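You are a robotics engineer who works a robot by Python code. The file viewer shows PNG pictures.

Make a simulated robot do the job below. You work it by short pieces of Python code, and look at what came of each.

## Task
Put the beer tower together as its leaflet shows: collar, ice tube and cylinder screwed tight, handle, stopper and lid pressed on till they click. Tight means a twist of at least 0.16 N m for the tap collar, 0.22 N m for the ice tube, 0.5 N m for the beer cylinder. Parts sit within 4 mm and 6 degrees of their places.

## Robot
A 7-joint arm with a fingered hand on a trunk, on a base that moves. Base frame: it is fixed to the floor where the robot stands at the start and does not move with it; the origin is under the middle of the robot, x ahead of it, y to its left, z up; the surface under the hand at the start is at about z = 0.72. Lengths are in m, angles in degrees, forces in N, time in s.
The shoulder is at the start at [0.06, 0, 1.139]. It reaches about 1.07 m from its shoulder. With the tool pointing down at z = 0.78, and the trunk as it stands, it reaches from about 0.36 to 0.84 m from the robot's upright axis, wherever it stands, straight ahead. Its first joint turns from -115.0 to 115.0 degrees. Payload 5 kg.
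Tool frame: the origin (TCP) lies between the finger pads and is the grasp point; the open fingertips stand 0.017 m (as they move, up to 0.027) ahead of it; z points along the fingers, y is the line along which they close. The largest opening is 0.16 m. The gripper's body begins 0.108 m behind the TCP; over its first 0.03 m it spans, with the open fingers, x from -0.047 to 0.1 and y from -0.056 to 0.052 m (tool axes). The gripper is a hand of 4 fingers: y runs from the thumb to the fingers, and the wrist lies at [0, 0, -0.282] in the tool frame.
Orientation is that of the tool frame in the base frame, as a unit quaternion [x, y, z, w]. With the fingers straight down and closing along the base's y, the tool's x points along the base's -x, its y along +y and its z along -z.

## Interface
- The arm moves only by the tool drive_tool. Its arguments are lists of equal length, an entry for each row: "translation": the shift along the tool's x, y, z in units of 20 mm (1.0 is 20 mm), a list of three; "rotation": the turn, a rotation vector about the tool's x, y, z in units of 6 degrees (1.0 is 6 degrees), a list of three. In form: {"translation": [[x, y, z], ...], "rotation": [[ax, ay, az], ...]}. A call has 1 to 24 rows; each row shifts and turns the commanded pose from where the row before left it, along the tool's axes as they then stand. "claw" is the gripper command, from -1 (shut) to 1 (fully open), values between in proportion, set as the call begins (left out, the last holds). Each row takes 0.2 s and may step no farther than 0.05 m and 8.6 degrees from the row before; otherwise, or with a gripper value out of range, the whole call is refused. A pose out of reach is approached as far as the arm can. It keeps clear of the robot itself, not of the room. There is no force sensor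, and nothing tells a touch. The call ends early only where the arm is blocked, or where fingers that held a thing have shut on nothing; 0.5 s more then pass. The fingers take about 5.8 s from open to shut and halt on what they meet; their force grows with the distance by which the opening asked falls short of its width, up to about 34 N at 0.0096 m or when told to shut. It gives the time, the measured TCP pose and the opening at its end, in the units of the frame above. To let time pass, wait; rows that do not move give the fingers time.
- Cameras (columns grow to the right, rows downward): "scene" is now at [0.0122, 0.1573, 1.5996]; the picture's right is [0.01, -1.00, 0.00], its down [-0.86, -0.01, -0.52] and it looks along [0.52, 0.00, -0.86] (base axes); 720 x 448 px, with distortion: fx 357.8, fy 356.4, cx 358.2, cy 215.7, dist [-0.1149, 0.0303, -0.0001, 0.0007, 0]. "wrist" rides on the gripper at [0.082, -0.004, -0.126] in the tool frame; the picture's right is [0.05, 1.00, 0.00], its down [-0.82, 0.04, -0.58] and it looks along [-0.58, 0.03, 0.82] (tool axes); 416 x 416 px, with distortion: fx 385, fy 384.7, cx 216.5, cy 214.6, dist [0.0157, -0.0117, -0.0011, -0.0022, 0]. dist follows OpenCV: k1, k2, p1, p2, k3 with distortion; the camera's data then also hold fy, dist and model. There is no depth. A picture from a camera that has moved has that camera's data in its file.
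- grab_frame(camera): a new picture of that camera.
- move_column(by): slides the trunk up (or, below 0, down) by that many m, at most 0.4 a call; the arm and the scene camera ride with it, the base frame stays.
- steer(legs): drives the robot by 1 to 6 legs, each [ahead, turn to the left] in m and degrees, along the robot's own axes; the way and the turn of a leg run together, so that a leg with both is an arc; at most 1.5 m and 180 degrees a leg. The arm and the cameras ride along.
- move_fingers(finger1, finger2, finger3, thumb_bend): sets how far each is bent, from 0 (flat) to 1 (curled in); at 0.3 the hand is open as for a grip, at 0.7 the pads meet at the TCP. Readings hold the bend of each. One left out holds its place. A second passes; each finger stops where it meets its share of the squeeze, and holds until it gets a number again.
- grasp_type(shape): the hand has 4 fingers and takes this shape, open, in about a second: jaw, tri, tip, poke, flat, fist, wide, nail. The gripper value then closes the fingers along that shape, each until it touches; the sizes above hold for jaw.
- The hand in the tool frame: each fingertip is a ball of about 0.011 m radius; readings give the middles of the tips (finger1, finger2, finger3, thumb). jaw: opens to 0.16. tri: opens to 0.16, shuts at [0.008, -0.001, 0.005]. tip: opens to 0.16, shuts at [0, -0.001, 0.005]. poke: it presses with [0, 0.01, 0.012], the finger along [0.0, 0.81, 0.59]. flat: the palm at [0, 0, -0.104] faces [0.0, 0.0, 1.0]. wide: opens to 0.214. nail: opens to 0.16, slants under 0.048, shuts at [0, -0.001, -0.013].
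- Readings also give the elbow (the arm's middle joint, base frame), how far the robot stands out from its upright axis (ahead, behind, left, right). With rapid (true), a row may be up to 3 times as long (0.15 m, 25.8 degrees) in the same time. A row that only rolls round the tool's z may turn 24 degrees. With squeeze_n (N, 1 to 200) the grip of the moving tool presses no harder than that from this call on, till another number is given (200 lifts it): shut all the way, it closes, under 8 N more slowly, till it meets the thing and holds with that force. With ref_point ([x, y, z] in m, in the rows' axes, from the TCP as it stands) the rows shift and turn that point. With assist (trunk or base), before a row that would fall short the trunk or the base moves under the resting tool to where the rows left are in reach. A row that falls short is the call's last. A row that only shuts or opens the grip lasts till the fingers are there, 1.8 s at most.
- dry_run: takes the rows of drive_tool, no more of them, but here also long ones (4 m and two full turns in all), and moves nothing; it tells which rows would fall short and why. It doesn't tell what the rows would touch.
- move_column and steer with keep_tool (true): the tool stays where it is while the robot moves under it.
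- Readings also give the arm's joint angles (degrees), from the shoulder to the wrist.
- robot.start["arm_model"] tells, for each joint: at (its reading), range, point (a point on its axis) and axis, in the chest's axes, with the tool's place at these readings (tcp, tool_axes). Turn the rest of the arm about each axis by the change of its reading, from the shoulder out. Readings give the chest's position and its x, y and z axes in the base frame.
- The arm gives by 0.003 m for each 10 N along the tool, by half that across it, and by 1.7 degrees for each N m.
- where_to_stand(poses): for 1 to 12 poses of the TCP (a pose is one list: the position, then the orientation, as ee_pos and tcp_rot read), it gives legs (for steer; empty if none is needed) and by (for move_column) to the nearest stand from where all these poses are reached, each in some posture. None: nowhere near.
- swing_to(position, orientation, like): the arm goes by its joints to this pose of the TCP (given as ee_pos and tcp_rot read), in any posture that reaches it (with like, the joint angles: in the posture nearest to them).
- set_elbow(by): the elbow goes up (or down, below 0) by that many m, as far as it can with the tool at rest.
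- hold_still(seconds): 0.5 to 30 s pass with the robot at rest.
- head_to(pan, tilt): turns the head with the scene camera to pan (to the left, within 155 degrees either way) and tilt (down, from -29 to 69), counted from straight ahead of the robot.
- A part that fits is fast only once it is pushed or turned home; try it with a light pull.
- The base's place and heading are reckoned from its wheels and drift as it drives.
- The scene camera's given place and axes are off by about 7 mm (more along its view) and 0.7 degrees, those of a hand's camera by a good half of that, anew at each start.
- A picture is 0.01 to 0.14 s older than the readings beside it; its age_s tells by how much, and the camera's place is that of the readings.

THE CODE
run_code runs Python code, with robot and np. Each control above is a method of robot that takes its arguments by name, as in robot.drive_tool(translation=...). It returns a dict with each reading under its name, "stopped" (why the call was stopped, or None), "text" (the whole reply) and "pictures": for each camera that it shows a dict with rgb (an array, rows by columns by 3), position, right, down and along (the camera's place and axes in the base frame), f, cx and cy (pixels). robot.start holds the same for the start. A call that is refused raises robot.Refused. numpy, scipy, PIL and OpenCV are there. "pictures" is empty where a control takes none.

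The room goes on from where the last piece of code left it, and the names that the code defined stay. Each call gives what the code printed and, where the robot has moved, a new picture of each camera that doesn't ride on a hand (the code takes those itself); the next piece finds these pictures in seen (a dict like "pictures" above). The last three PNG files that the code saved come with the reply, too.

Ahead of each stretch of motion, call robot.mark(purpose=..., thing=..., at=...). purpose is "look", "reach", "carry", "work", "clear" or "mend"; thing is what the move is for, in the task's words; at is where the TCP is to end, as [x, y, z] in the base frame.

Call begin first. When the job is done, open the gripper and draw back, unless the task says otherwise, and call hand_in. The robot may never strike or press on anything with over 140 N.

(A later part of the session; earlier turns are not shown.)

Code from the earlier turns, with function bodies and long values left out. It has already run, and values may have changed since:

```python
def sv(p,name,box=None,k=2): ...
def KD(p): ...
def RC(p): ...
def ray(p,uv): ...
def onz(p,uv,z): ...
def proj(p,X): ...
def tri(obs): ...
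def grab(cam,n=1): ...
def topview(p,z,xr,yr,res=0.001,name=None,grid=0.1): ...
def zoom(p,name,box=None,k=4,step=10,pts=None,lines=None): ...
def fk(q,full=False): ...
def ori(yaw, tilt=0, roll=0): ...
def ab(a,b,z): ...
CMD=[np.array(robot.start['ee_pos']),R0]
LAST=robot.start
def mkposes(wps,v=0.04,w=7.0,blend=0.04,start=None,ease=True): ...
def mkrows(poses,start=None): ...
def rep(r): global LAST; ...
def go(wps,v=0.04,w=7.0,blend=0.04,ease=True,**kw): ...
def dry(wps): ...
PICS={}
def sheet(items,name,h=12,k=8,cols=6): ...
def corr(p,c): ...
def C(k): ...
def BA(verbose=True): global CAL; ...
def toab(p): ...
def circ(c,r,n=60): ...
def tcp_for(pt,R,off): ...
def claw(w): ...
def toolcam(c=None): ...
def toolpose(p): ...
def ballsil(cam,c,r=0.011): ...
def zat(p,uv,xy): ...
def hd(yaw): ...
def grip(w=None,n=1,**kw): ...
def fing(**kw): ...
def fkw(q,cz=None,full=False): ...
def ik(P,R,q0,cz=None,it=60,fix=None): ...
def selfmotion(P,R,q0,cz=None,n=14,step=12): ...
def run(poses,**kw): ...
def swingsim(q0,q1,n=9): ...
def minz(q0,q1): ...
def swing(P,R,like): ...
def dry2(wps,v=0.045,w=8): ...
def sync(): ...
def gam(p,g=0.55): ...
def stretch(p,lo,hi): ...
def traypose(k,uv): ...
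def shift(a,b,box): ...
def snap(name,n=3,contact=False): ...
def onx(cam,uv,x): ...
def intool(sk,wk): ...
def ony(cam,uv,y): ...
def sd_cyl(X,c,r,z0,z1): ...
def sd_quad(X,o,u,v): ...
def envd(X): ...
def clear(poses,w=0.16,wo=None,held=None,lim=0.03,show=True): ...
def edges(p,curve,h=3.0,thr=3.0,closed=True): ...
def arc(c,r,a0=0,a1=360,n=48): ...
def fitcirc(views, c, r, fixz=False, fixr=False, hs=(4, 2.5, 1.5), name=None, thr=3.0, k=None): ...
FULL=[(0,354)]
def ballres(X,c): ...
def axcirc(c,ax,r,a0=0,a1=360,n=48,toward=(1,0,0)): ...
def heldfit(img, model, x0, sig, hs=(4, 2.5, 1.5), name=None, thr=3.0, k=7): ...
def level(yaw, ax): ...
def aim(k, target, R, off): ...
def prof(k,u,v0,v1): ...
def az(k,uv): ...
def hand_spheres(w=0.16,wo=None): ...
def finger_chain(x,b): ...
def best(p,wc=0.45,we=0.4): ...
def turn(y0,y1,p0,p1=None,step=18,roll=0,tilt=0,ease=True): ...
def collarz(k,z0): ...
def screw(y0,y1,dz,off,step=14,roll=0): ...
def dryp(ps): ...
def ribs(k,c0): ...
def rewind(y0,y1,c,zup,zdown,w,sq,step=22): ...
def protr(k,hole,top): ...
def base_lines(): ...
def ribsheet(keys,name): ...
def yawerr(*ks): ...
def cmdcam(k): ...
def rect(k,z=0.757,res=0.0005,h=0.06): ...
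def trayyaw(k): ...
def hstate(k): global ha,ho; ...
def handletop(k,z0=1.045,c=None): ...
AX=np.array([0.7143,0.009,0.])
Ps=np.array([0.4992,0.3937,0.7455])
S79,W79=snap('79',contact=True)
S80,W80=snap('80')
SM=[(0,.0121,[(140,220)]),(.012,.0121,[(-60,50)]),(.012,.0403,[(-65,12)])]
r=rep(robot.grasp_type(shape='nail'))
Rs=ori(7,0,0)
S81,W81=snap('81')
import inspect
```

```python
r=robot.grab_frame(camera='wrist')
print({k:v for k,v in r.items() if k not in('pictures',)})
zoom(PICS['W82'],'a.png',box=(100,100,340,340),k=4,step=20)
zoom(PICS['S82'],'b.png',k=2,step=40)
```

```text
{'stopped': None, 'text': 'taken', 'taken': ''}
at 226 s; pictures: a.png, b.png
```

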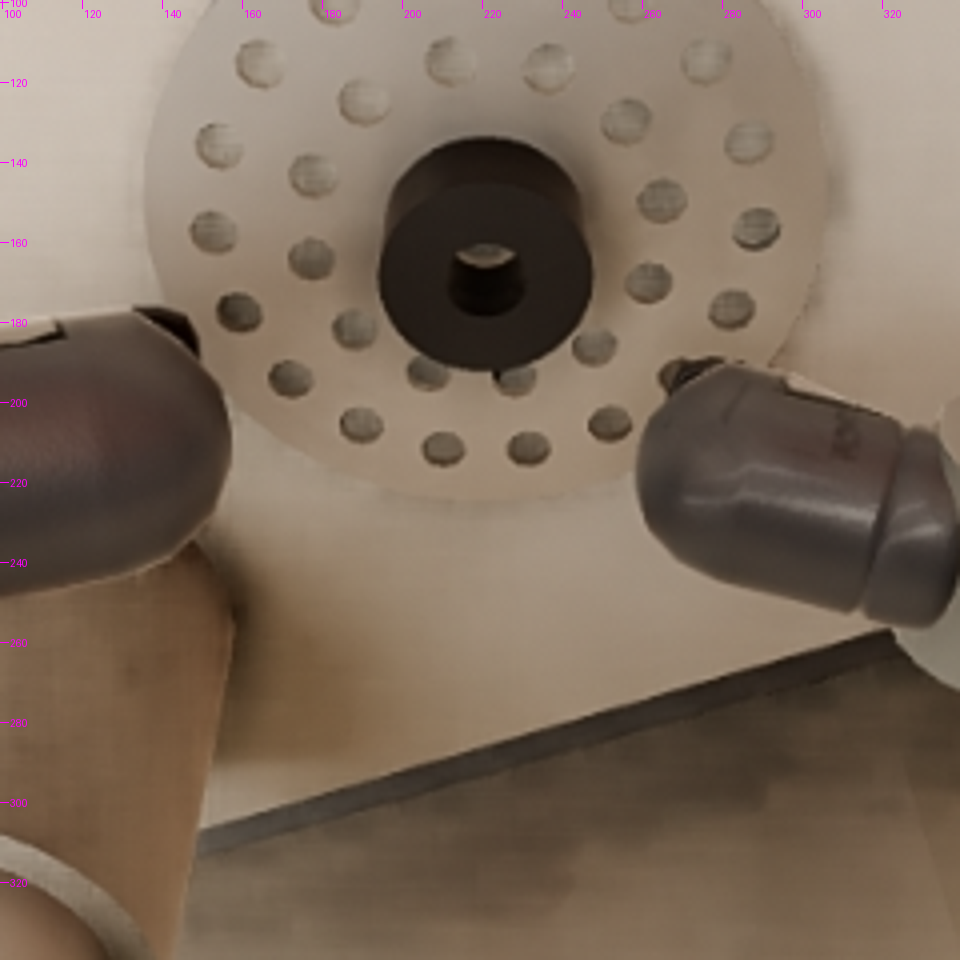

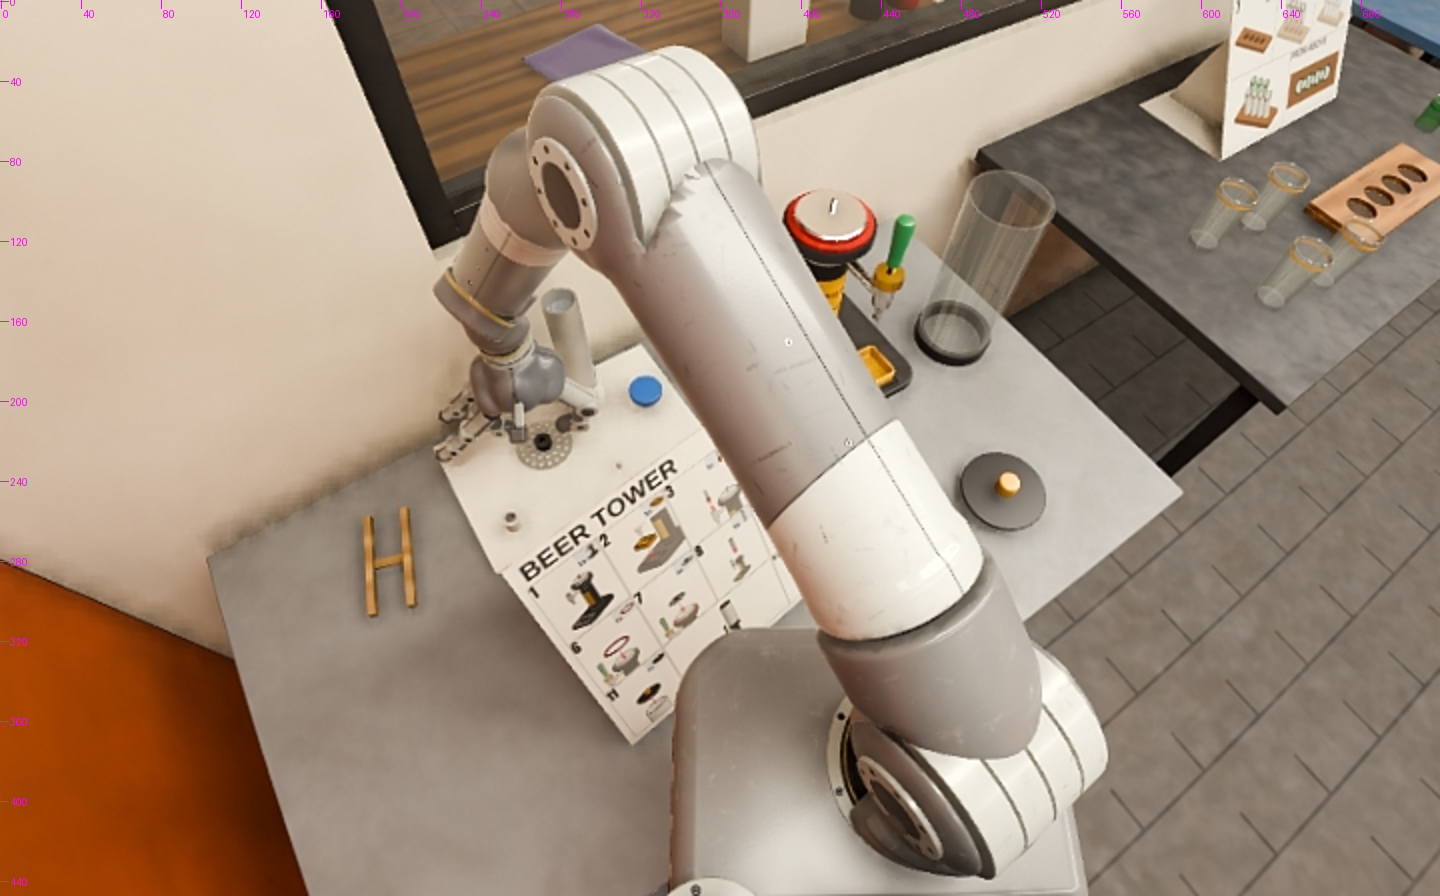

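```python
res=fitcirc([('W82',FULL)],np.array([0.4995,0.3957,0.742]),0.0121,fixz=True,name='a.png')
print(res)
P,R=toolpose(PICS['W82']); print(P,R.as_quat())
tc=toolcam()
for p in [[0,0.028,-0.011],[0,-0.035,-0.011],[0,-0.001,-0.013]]:
    print(p,proj(tc,np.array([p])))
```

```text
circle [0.4991 0.3955 0.742  0.0121] n [55] med 0.12
[0.4991 0.3955 0.742  0.0121]
[0.4994 0.3933 0.7647] [-0.063   0.998   0.0001  0.001 ]
[0, 0.028, -0.011] [288.9107 216.3469]
[0, -0.035, -0.011] [122.3381 208.907 ]
[0, -0.001, -0.013] [212.8007 216.0597]
at 226 s; pictures: a.png
```

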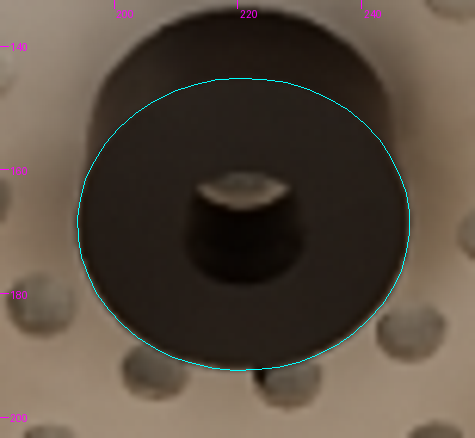

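```python
R7=ori(7,0,0)
tgt=np.array([0.4984,0.3980,0.733])
robot.mark(purpose='mend',thing='strainer',at=tgt.tolist())
ps=[(np.array([0.4986,0.3960,0.760]),R7),(np.array([0.4984,0.3980,0.752]),R7),(np.array([0.4984,0.3980,0.744]),R7),(np.array([0.4984,0.3980,0.738]),R7),(tgt,R7)]
r=run(ps)
print(LAST['text'])
snap('83',contact=True)
zoom(PICS['W83'],'a.png',box=(100,100,340,340),k=4,step=20)
```

```text
t 226.9 pos [0.5004, 0.3982, 0.732] err mm [ 2.   0.2 -1. ] deg [0.   0.   0.22] w 0.0348 bend [0.04, 0.66, 0.02, 0.52] q [-36.5, 56.6, 7.8, 90.4, -22.0, 39.2, -56.5] chest z 1.1377  
time: 226.9
ee_pos: [0.5004, 0.3982, 0.732]
tcp_rot: [-0.063, 0.998, 0.0, 0.0]
gripper_width: 0.0348
shape: nail
bend: [0.04, 0.66, 0.02, 0.52]
fingertips: [[0.0299, 0.1207, -0.0108], [-0.0002, 0.0268, -0.0123], [-0.0301, 0.1242, -0.0157], [-0.0004, -0.0299, -0.0141]]
joint angles: [-36.5, 56.6, 7.8, 90.4, -22.0, 39.2, -56.5]
elbow: [0.3314, 0.2073, 1.3175]
joints allow a turn about the tool's z of: [300.0, -140.0]
trunk travel left (down, up): [-0.748, 0.242]
robot x, y, heading: [0.0002, 0.0005, -0.2]
stands out: [0.566, 0.302, 0.541, 0.345]
chest position: [-0.0002, 0.001, 1.1377]
chest axes: [[1.0, 0.0, -0.0002], [0.0, 1.0, -0.0002], [0.0002, 0.0002, 1.0]]
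head pan, tilt: [0.5, 58.8]
at 227 s; pictures: scene, a.png
```

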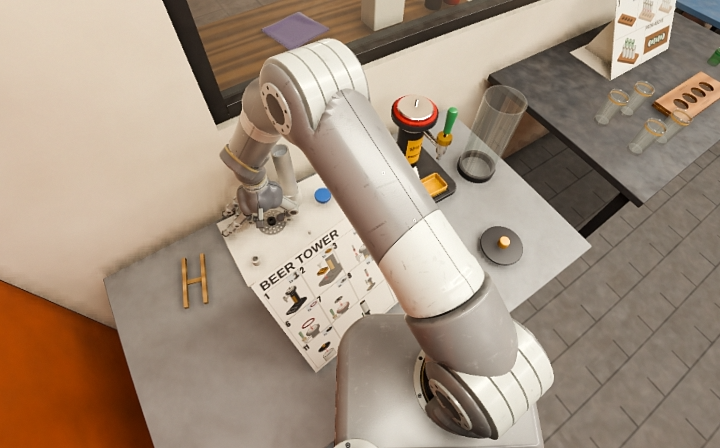

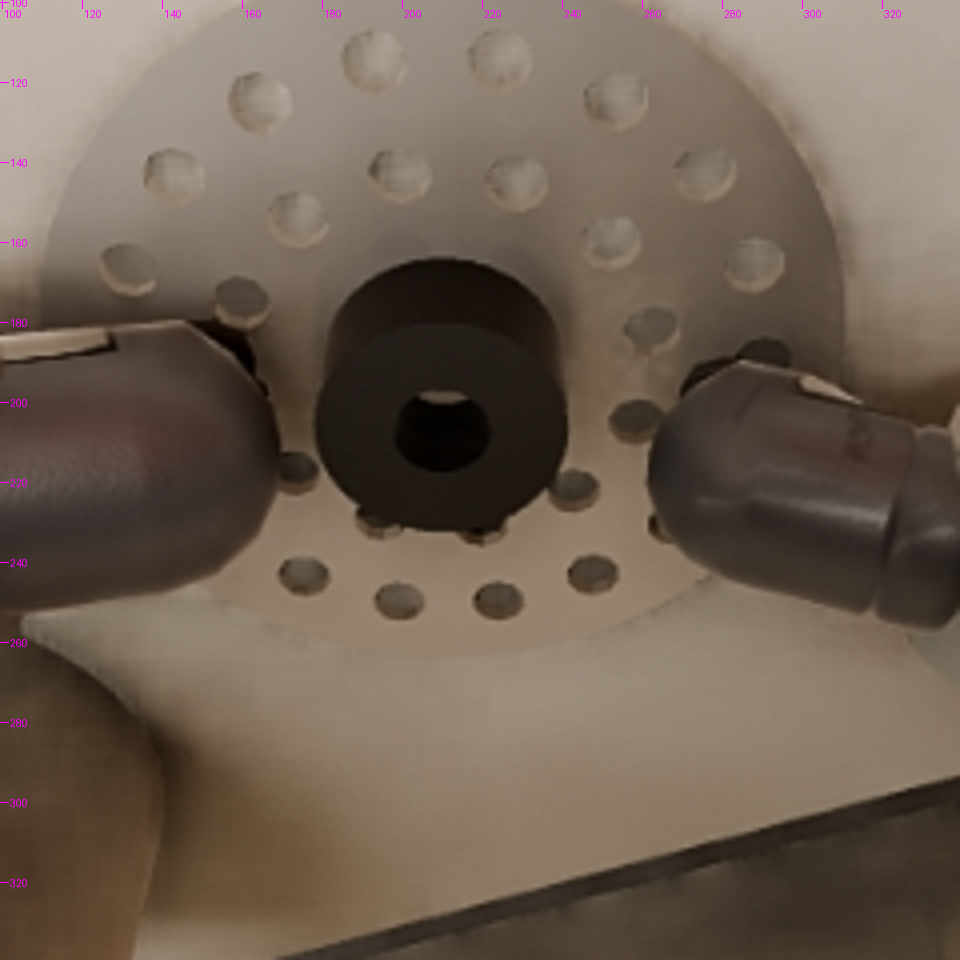

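```python
res=fitcirc([('W83',FULL)],np.array([0.4991,0.3955,0.742]),0.0121,fixz=True,name='a.png')
P,R=toolpose(PICS['W83']); print(P, R.inv().apply(res[:3]-P))
print(proj(tc,np.array([[0,0.028,-0.012]])),proj(tc,np.array([[0,-0.030,-0.014]])))
```

```text
circle [0.4995 0.3953 0.742  0.012 ] n [49] med 0.13
[0.501  0.3977 0.7319] [ 0.0018 -0.0022 -0.0101]
[289.3043 217.8933] [134.3467 214.1482]
at 227 s; pictures: a.png
```

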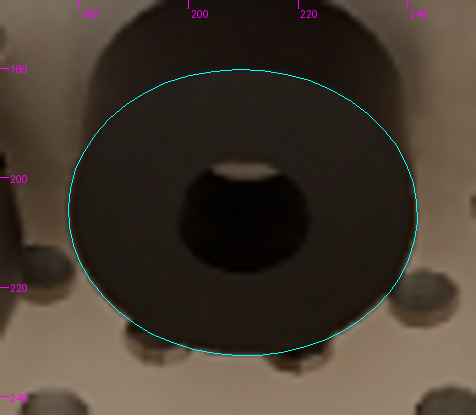

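```python
tgt=np.array([0.4968,0.3970,0.7265])
r=run([(np.array([0.4970,0.3972,0.730]),R7),(tgt,R7)])
print(LAST['fingertips'])
snap('84',contact=True)
zoom(PICS['W84'],'b.png',box=(100,100,340,340),k=4,step=20)
res=fitcirc([('W84',FULL)],np.array([0.4991,0.3955,0.742]),0.0121,fixz=True,name='a.png')
P,R=toolpose(PICS['W84']); print(P, R.inv().apply(res[:3]-P))
```

```text
t 227.8 pos [0.4991, 0.3965, 0.7283] err mm [ 2.3 -0.5  1.8] deg [ 0.12 -0.11  0.22] w 0.0344 bend [0.06, 0.67, 0.02, 0.51] q [-36.5, 56.9, 7.8, 90.6, -21.9, 38.5, -56.2] chest z 1.1379  
[[0.03, 0.1185, -0.008], [-0.0002, 0.0268, -0.0123], [-0.0301, 0.1242, -0.0157], [-0.0004, -0.0299, -0.0141]]
circle [0.4998 0.3945 0.742  0.012 ] n [49] med 0.08
[0.4988 0.3967 0.7282] [-0.0007 -0.0023 -0.0138]
at 228 s; pictures: scene, b.png, a.png
```

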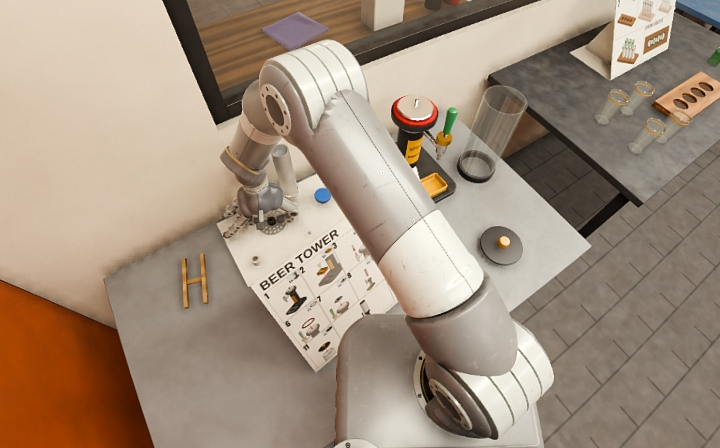

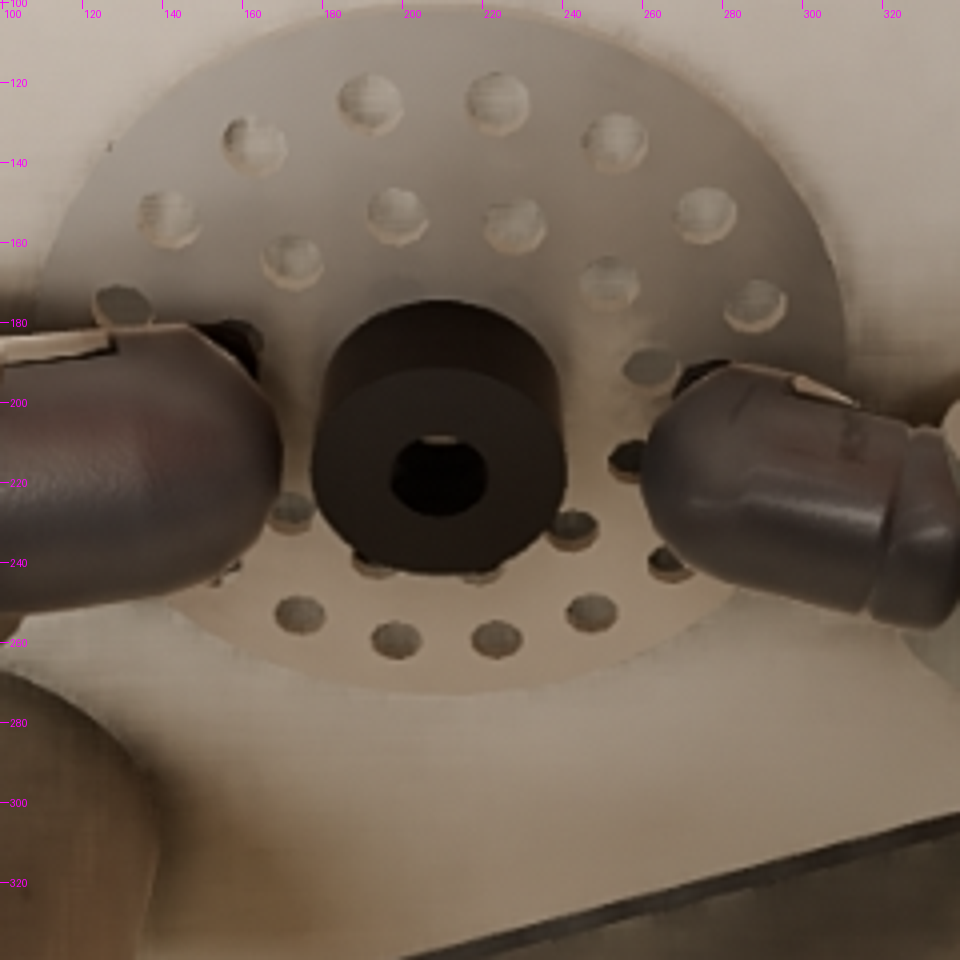

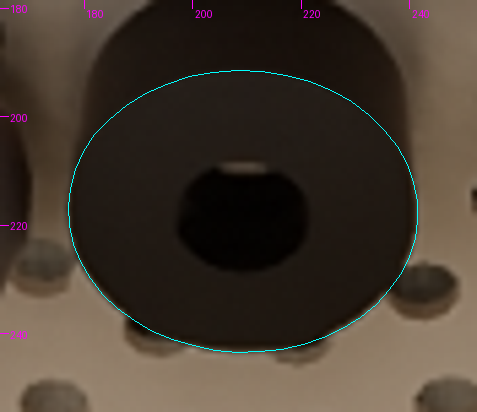

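```python
r=robot.drive_tool(translation=[[0,0,0]],rotation=[[0,0,0]],claw=-1,squeeze_n=5)
LAST.update(r) if isinstance(LAST,dict) else None
rep(r); print(r['fingertips'])
snap('85',contact=True)
zoom(PICS['W85'],'b.png',box=(100,100,340,340),k=4,step=20)
```

```text
t 229.3 pos [0.4996, 0.3995, 0.7278] err mm [2.8 2.5 1.3] deg [ 0.46 -0.09  0.11] w 0.0201 bend [0.07, 0.71, 0.08, 0.54] q [-36.2, 56.9, 8.1, 90.7, -21.7, 38.1, -56.3] chest z 1.1377  
[[0.0301, 0.1166, -0.0066], [0.0001, 0.0186, -0.0119], [-0.0303, 0.1165, -0.0079], [0.0005, -0.0234, -0.0146]]
at 229 s; pictures: scene, b.png
```

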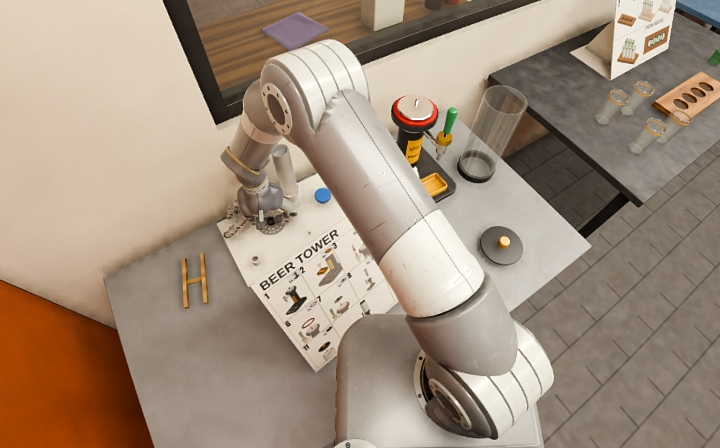

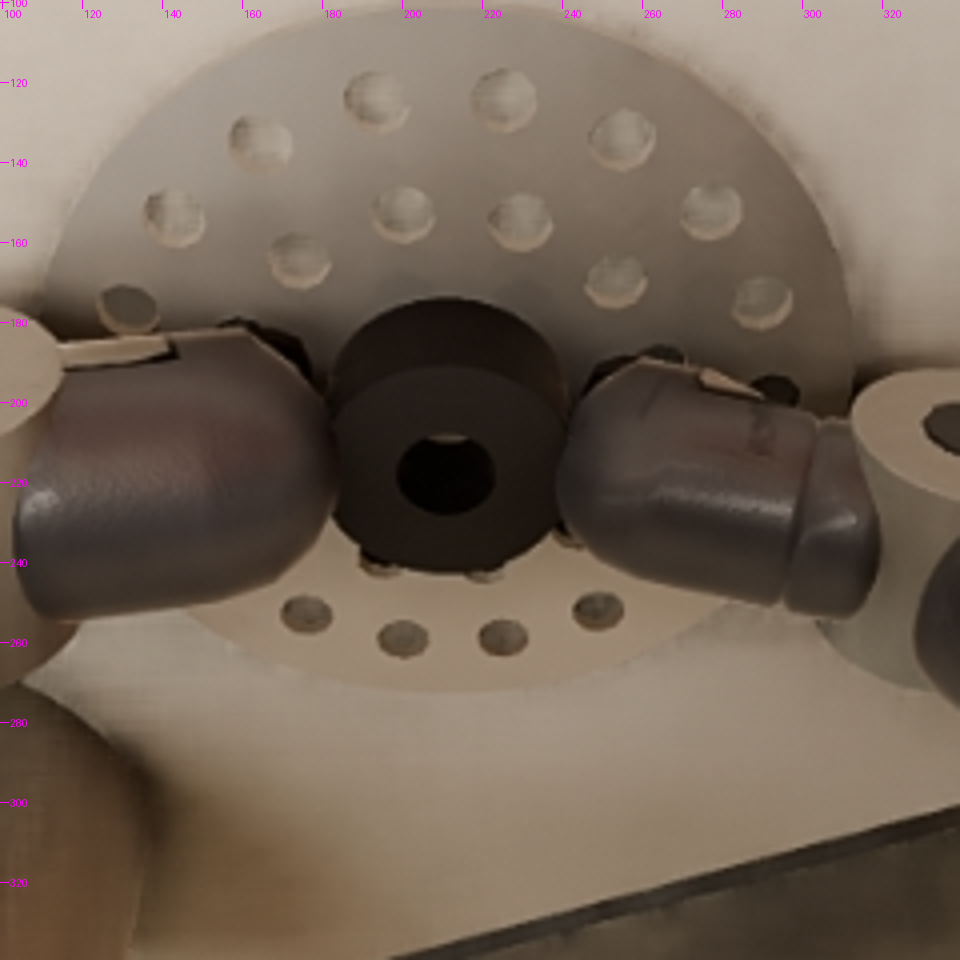

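```python
robot.mark(purpose='carry',thing='strainer',at=[0.7143,0.009,0.962])
ps=[(np.array([0.4968,0.3975,z]),R7) for z in (0.732,0.739,0.747,0.755,0.763)]
r=run(ps)
print(LAST['fingertips'])
snap('86')
zoom(PICS['W86'],'b.png',box=(80,60,340,320),k=4,step=20)
```

```text
t 230.9 pos [0.4981, 0.3966, 0.762] err mm [ 1.3 -0.9 -1. ] deg [ 0.01 -0.23  0.22] w 0.0186 bend [0.15, 0.71, 0.22, 0.55] q [-36.1, 52.9, 8.3, 92.3, -22.3, 41.3, -57.1] chest z 1.1377  
[[0.0303, 0.1069, -0.0019], [-0.0004, 0.0182, -0.0121], [-0.0301, 0.1009, 0.0021], [-0.0002, -0.0243, -0.0139]]
at 231 s; pictures: scene, b.png
```

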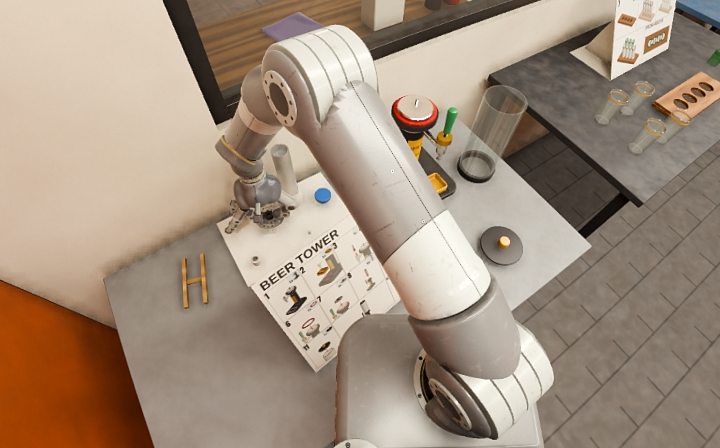

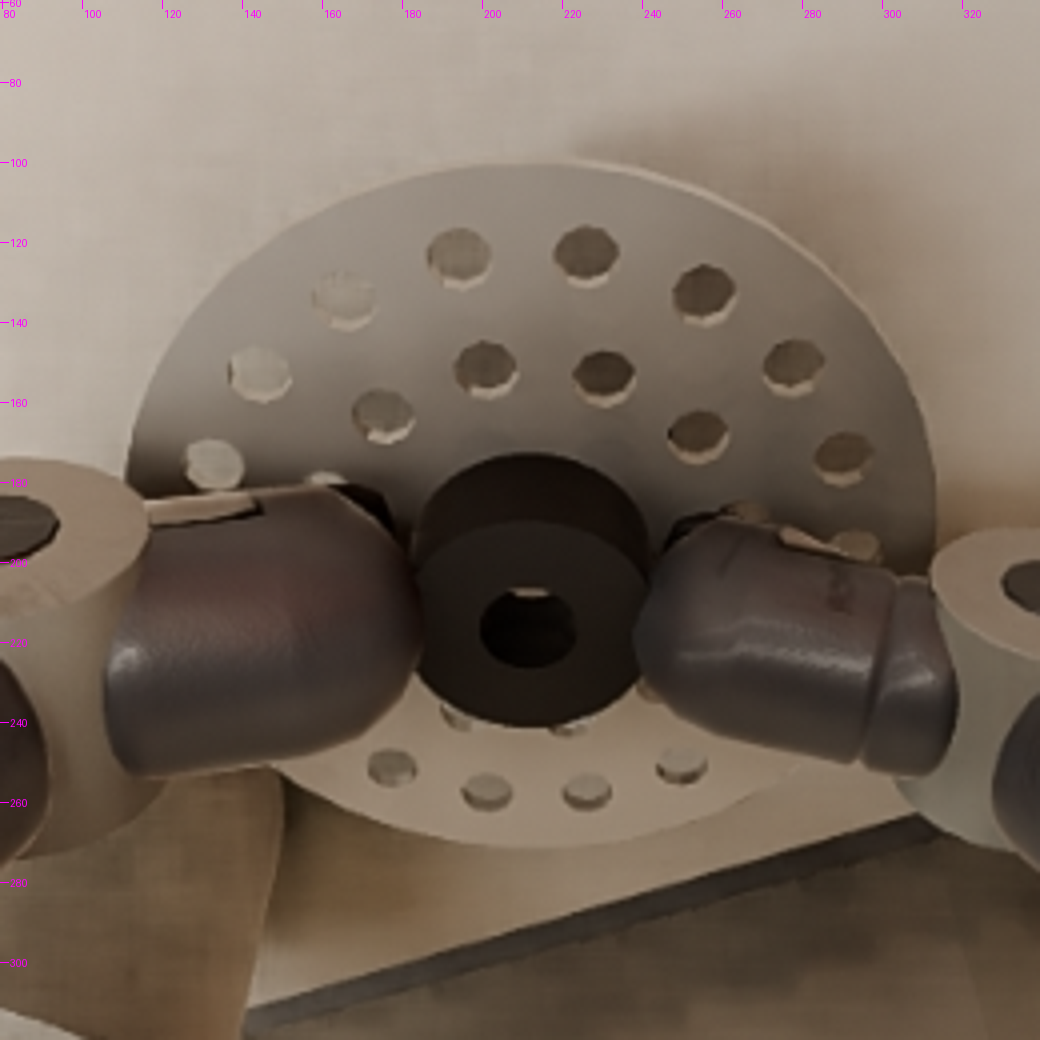

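```python
import time
snap('87')
zoom(PICS['S86'],'a.png',box=(190,150,330,260),k=6,step=20)
zoom(PICS['S87'],'b.png',box=(190,150,330,260),k=6,step=20)
zoom(PICS['W87'],'c.png',k=2,step=40)
```

```text
at 231 s; pictures: a.png, b.png, c.png
```

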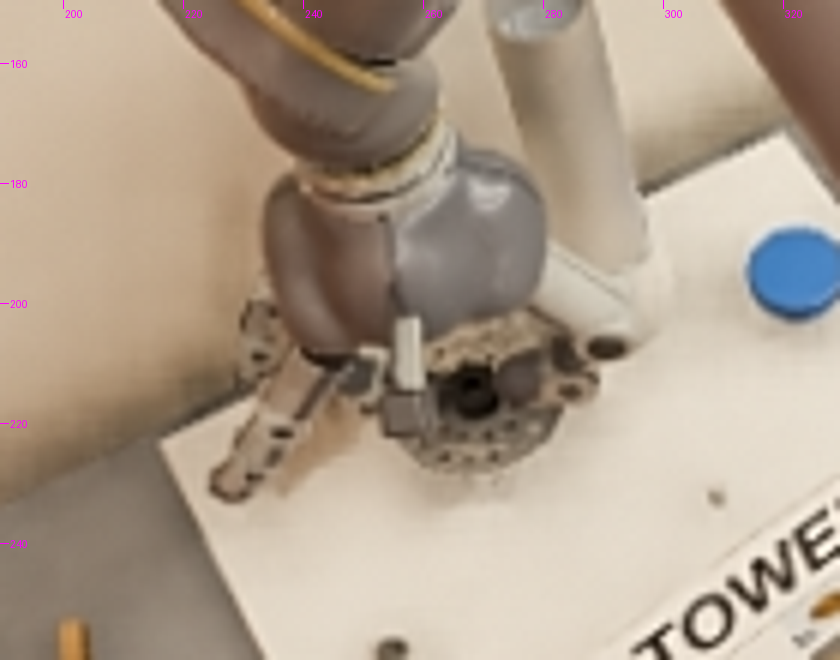

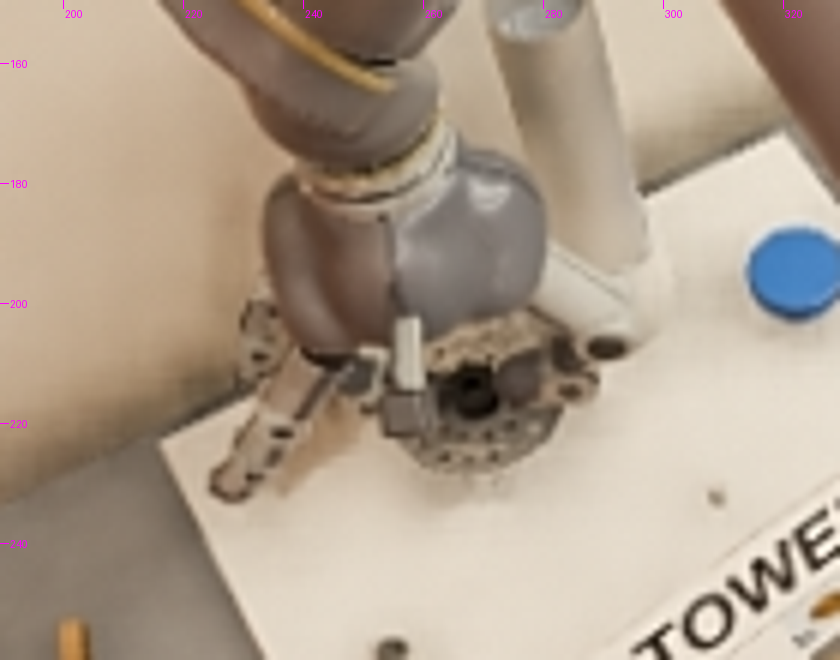

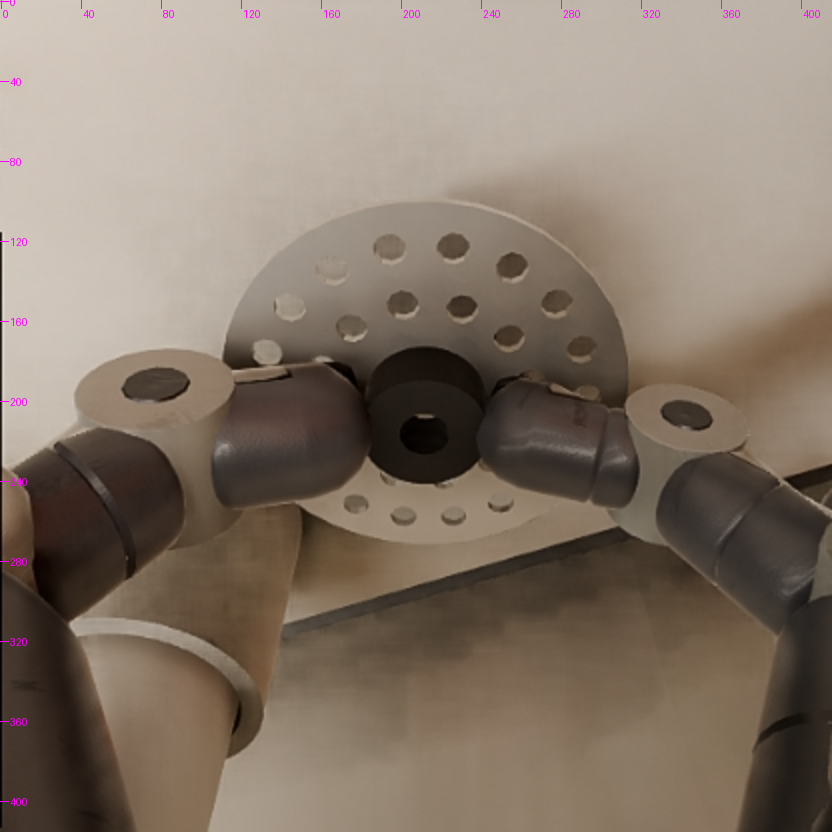

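```python
SM=[(0,0.0121,[(130,230)]),(0.012,0.0121,[(-60,60)]),(0.012,0.0403,[(-75,10),(150,210)])]
pt,ax=heldfit(PICS['W87']['rgb'] if isinstance(PICS['W87'],dict) else PICS['W87'],SM,[0,-0.001,-0.0135,0,0],[.01,.01,.002,.2,.2],name='a.png')
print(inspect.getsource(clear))
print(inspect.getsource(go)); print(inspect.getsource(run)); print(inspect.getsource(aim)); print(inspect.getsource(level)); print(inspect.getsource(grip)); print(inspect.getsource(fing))
```

```text
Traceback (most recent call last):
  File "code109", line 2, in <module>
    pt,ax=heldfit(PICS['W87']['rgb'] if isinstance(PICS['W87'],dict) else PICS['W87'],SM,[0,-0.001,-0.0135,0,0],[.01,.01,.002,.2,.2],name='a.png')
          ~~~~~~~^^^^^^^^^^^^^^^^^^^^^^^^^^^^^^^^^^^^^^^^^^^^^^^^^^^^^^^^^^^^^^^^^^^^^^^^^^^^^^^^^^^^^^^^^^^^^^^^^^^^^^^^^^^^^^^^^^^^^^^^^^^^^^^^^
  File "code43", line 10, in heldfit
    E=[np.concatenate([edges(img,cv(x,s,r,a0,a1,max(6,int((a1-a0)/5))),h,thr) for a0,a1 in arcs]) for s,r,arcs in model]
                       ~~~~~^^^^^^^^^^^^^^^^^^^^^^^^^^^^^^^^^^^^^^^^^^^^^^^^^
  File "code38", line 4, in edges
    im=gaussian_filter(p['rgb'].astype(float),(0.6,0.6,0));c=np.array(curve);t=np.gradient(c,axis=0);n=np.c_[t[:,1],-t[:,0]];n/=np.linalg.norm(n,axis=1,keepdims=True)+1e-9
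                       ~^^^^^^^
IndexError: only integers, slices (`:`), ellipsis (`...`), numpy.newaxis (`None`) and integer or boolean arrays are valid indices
at 231 s; pictures: none, as the robot has not moved
```

```python
pt,ax=heldfit(PICS['W87'],SM,[0,-0.001,-0.0135,0,0],[.01,.01,.002,.2,.2],name='a.png')
```

```text
held [-0.0008 -0.0014 -0.0124] lean [0.4231 0.1315] [(20, -0.01, 0.09), (24, -0.0, 0.07), (29, -0.02, 0.1)]
at 231 s; pictures: a.png
```

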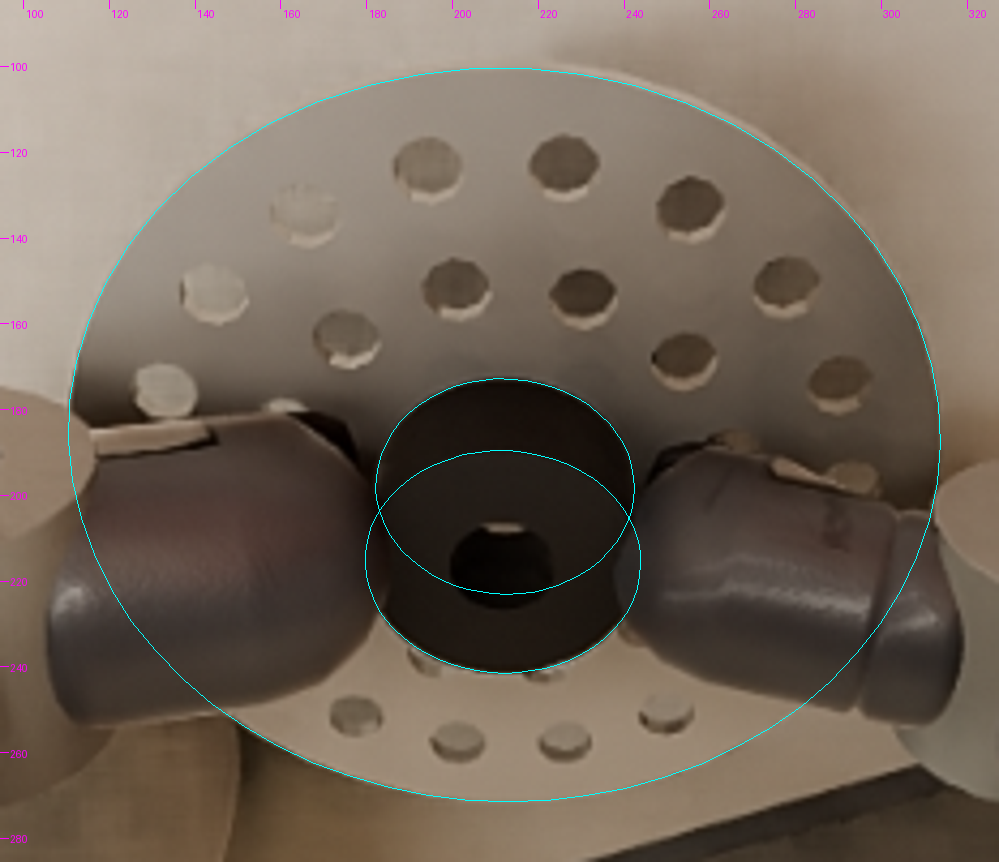

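```python
SOFF=pt+0.014*ax
R28=level(28,ax)
end=tcp_for([AX[0],AX[1],1.008],R28,SOFF)
wps=[([0.485,0.405,0.81],R7),([0.487,0.402,1.04],R7),([0.66,0.11,1.045],ori(24)),(end+[0,0,0.025],R28),(end,R28)]
ok=dry2(wps)
ps=mkposes(wps,0.03,6)
d=clear(ps,[0.15,0.7,0.2,0.55],held=[[0.03*np.cos(a),0.03*np.sin(a),0,0.011] for a in np.arange(0,6.28,0.5)])
print(len(ps))
```

```text
17 rows: every row is in reach
fingertips at the last pose, as now bent (base frame): [[0.637, 0.09, 1.01], [0.706, 0.025, 1.021], [0.693, 0.113, 1.007], [0.725, -0.012, 1.024]]
clear: {'tube': (18, 0, [-20, -33, -124]), 'stud': (6, 27, [0, 10, 6])}
28
at 231 s; pictures: scene
```

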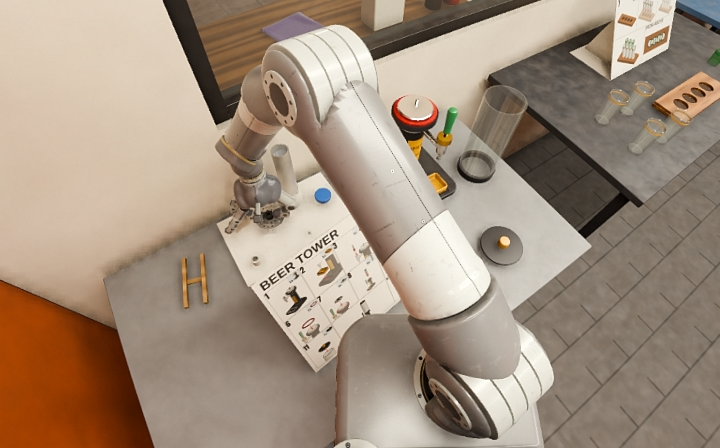

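```python
ps=mkposes(wps,0.036,6.5); print(len(ps))
r=run(ps); print(LAST['fingertips'])
snap('88')
pt,ax=heldfit(PICS['W88'],SM,list(pt)+[0,0],[.01,.01,.002,.2,.2],name='a.png')
zoom(PICS['W88'],'b.png',k=2.4,step=40,lines=[proj(C('W88'),arc([AX[0],AX[1],0.961],0.0467)),proj(C('W88'),arc([AX[0],AX[1],0.945],0.061))])
```

```text
23
t 236.0 pos [0.7153, 0.008, 1.0093] err mm [ 2.2 -1.8 -0.3] deg [ 0.08 -0.23  0.02] w 0.0182 bend [0.15, 0.71, 0.22, 0.55] q [4.0, 39.6, 7.5, 74.3, -27.0, 77.7, -136.0] chest z 1.1394  
[[0.0303, 0.1069, -0.0019], [-0.0004, 0.0182, -0.0121], [-0.0301, 0.1009, 0.0021], [-0.0002, -0.0243, -0.0139]]
held [-0.0006 -0.0014 -0.0126] lean [0.5387 0.3237] [(20, -0.02, 0.1), (24, -0.07, 0.11), (26, -0.0, 0.13)]
at 236 s; pictures: scene, a.png, b.png
```

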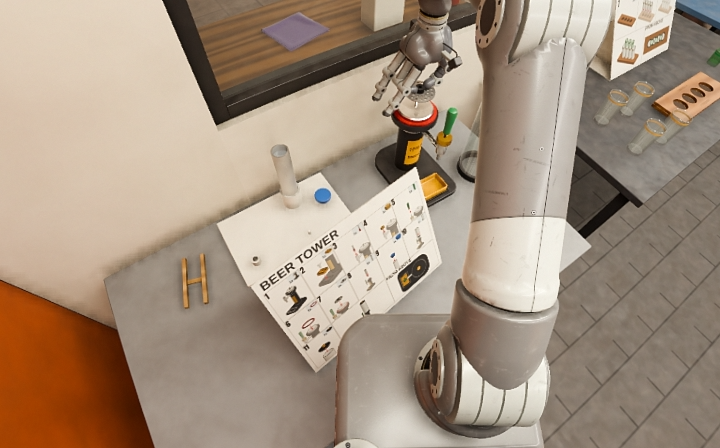

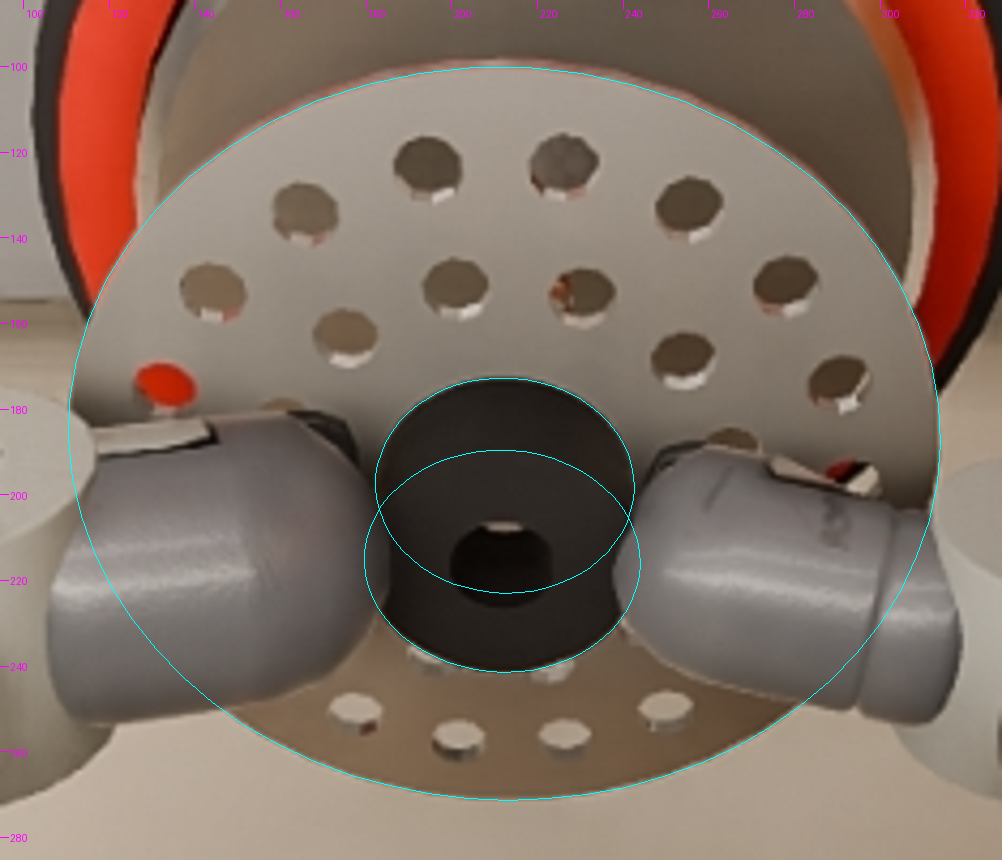

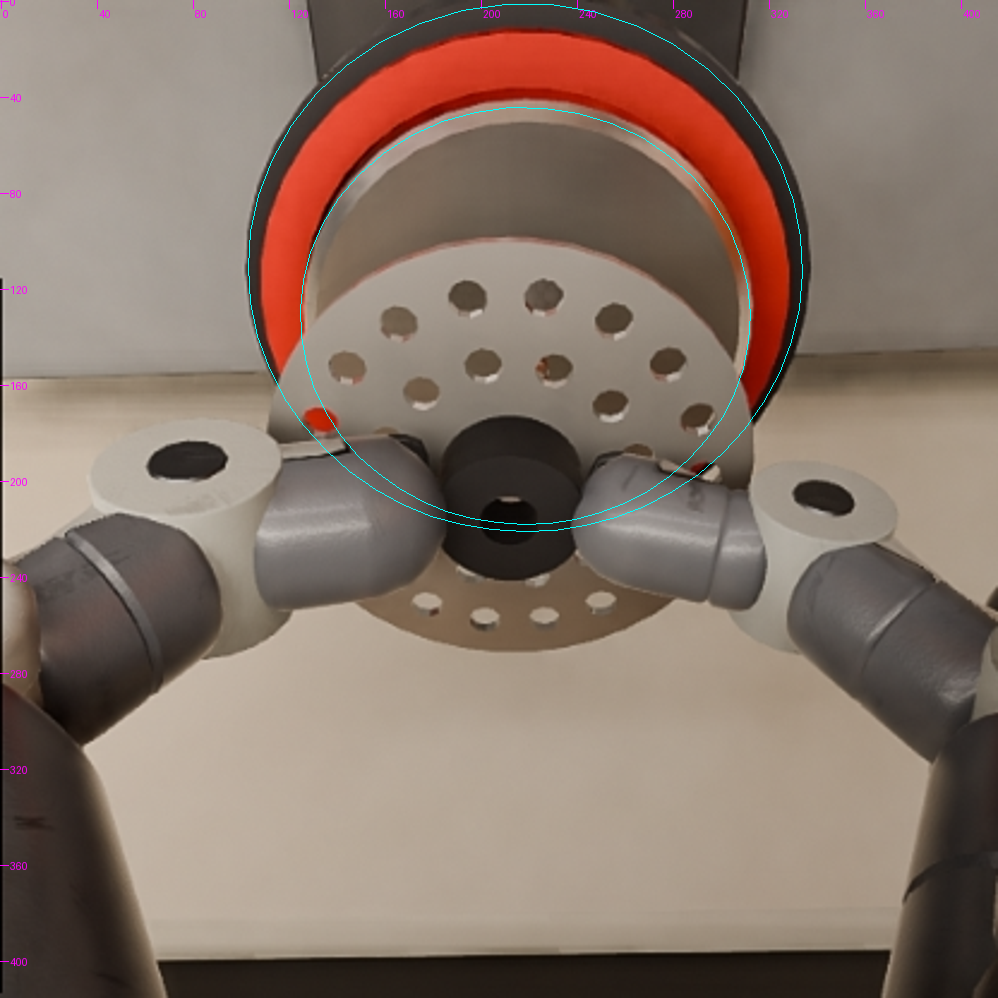

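```python
P,R=toolpose(PICS['W88'])
for nm,z,r0,arcs,hs in [('a',0.961,0.0440,[(-75,85)],(2.5,1.5,1)),('b',0.959,0.0467,[(-85,85)],(2,1.5,1)),('c',0.945,0.0615,[(-100,-45),(45,100)],(3,2,1.5))]:
    res=fitcirc([('W88',arcs)],np.array([AX[0],AX[1]+0.0005,z]),r0,fixz=True,hs=hs,name=nm+'.png')
    print(R.inv().apply(np.r_[res[:2],0.987]-P))
print(P+R.apply(pt+0.014*ax))
```

```text
circle [0.7138 0.0094 0.961  0.044 ] n [24] med 0.06
[0.0005 0.0016 0.0227]
circle [0.7133 0.0091 0.959  0.0468] n [28] med 0.14
[0.0011 0.0016 0.0227]
circle [0.7136 0.0093 0.945  0.062 ] n [18] med 0.17
[0.0007 0.0017 0.0227]
[0.7159 0.0073 1.0083]
at 236 s; pictures: a.png, b.png, c.png
```

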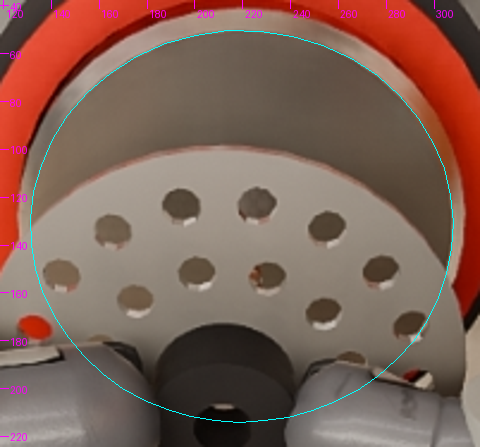

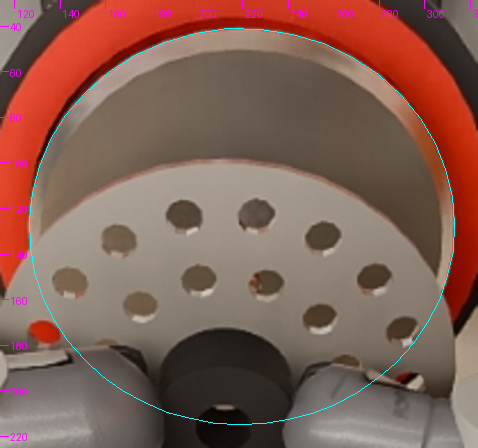

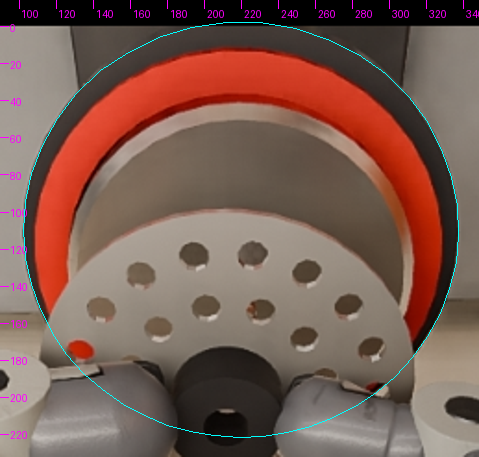

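```python
SOFF=pt+0.014*ax
R28=level(28,ax)
e=aim('W88',[0.7137,0.0093,0.9905],R28,SOFF)
r=run([((CMD[0]+e)/2,R28),(e,R28)])
snap('89')
pt,ax=heldfit(PICS['W89'],SM,list(pt)+[0,0],[.01,.01,.002,.2,.2])
P,R=toolpose(PICS['W89'])
for nm,z,r0,arcs,hs in [('a',0.961,0.0440,[(-65,75)],(2.5,1.5,1)),('b',0.959,0.0467,[(-80,80)],(2,1.5,1)),('c',0.945,0.0615,[(-100,-45),(45,100)],(3,2,1.5))]:
    res=fitcirc([('W89',arcs)],np.array([0.7137,0.0093,z]),r0,fixz=True,hs=hs,name=nm+'.png')
print(P+R.apply(pt+0.014*ax))
```

```text
t 236.9 pos [0.7139, 0.0107, 0.9928] err mm [ 3.  -1.2  1.1] deg [ 0.2  -0.04  0.02] w 0.0182 bend [0.15, 0.71, 0.22, 0.55] q [3.9, 40.2, 7.7, 76.1, -26.3, 74.7, -134.5] chest z 1.1394  
held [-0.0005 -0.0014 -0.0129] lean [0.7693 0.3741] [(20, -0.06, 0.14), (24, -0.07, 0.12), (23, 0.07, 0.14)]
circle [0.7149 0.01   0.961  0.044 ] n [23] med 0.08
circle [0.7143 0.0096 0.959  0.0467] n [23] med 0.08
circle [0.7148 0.0099 0.945  0.0619] n [18] med 0.13
[0.7144 0.0105 0.9905]
at 237 s; pictures: scene, a.png, b.png, c.png
```

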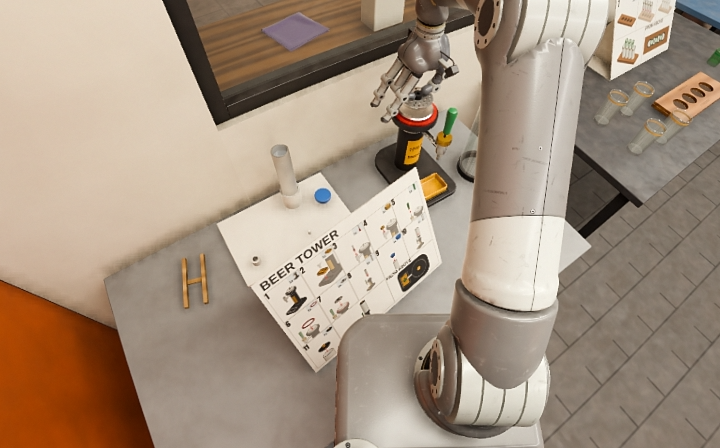

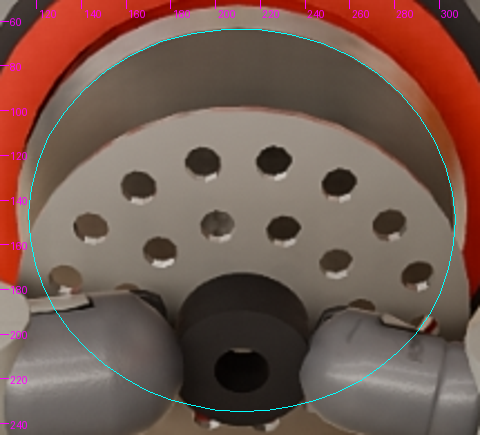

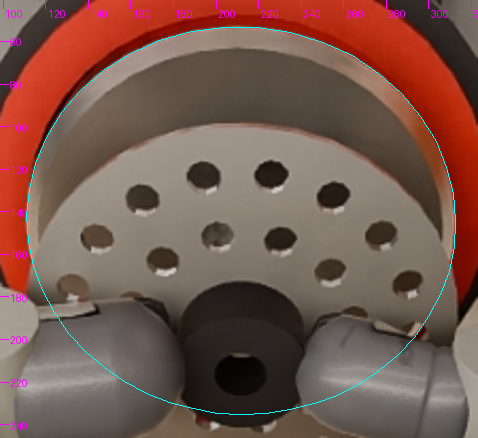

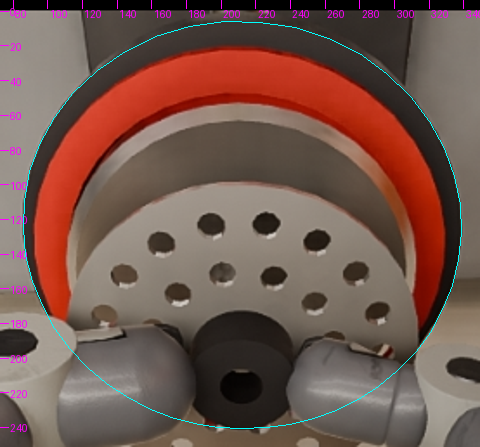

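```python
e=CMD[0]+[0.0004,-0.0006,0]
r=run([(e+[0,0,-0.002],R28),(e+[0,0,-0.005],R28),(e+[0,0,-0.009],R28)])
snap('90',contact=True)
pt2,ax2=heldfit(PICS['W90'],SM,list(pt)+[0,0],[.01,.01,.002,.2,.2])
P,R=toolpose(PICS['W90'])
for nm,z,r0,arcs,hs in [('a',0.961,0.0440,[(-65,65)],(2.5,1.5,1)),('c',0.945,0.0615,[(-100,-45),(45,100)],(3,2,1.5))]:
    res=fitcirc([('W90',arcs)],np.array([0.7145,0.0097,z]),r0,fixz=True,hs=hs)
print(P+R.apply(pt2+0.014*ax2))
zoom(PICS['W90'],'b.png',box=(80,40,340,300),k=4,step=20)
```

```text
t 238.0 pos [0.7118, 0.0105, 0.9836] err mm [ 0.5 -0.8  0.9] deg [ 0.2  -0.04  0.02] w 0.0182 bend [0.15, 0.71, 0.22, 0.55] q [4.0, 40.6, 7.8, 76.7, -26.0, 73.4, -133.9] chest z 1.1394  
held [-0.0006 -0.0014 -0.0129] lean [-2.2888  0.0479] [(17, -0.03, 0.17), (24, -0.12, 0.12), (24, 0.03, 0.18)]
circle [0.7147 0.0087 0.961  0.0442] n [18] med 0.13
circle [0.7144 0.0087 0.945  0.0619] n [9] med 0.09
[0.7142 0.0094 0.9823]
at 238 s; pictures: scene, b.png
```

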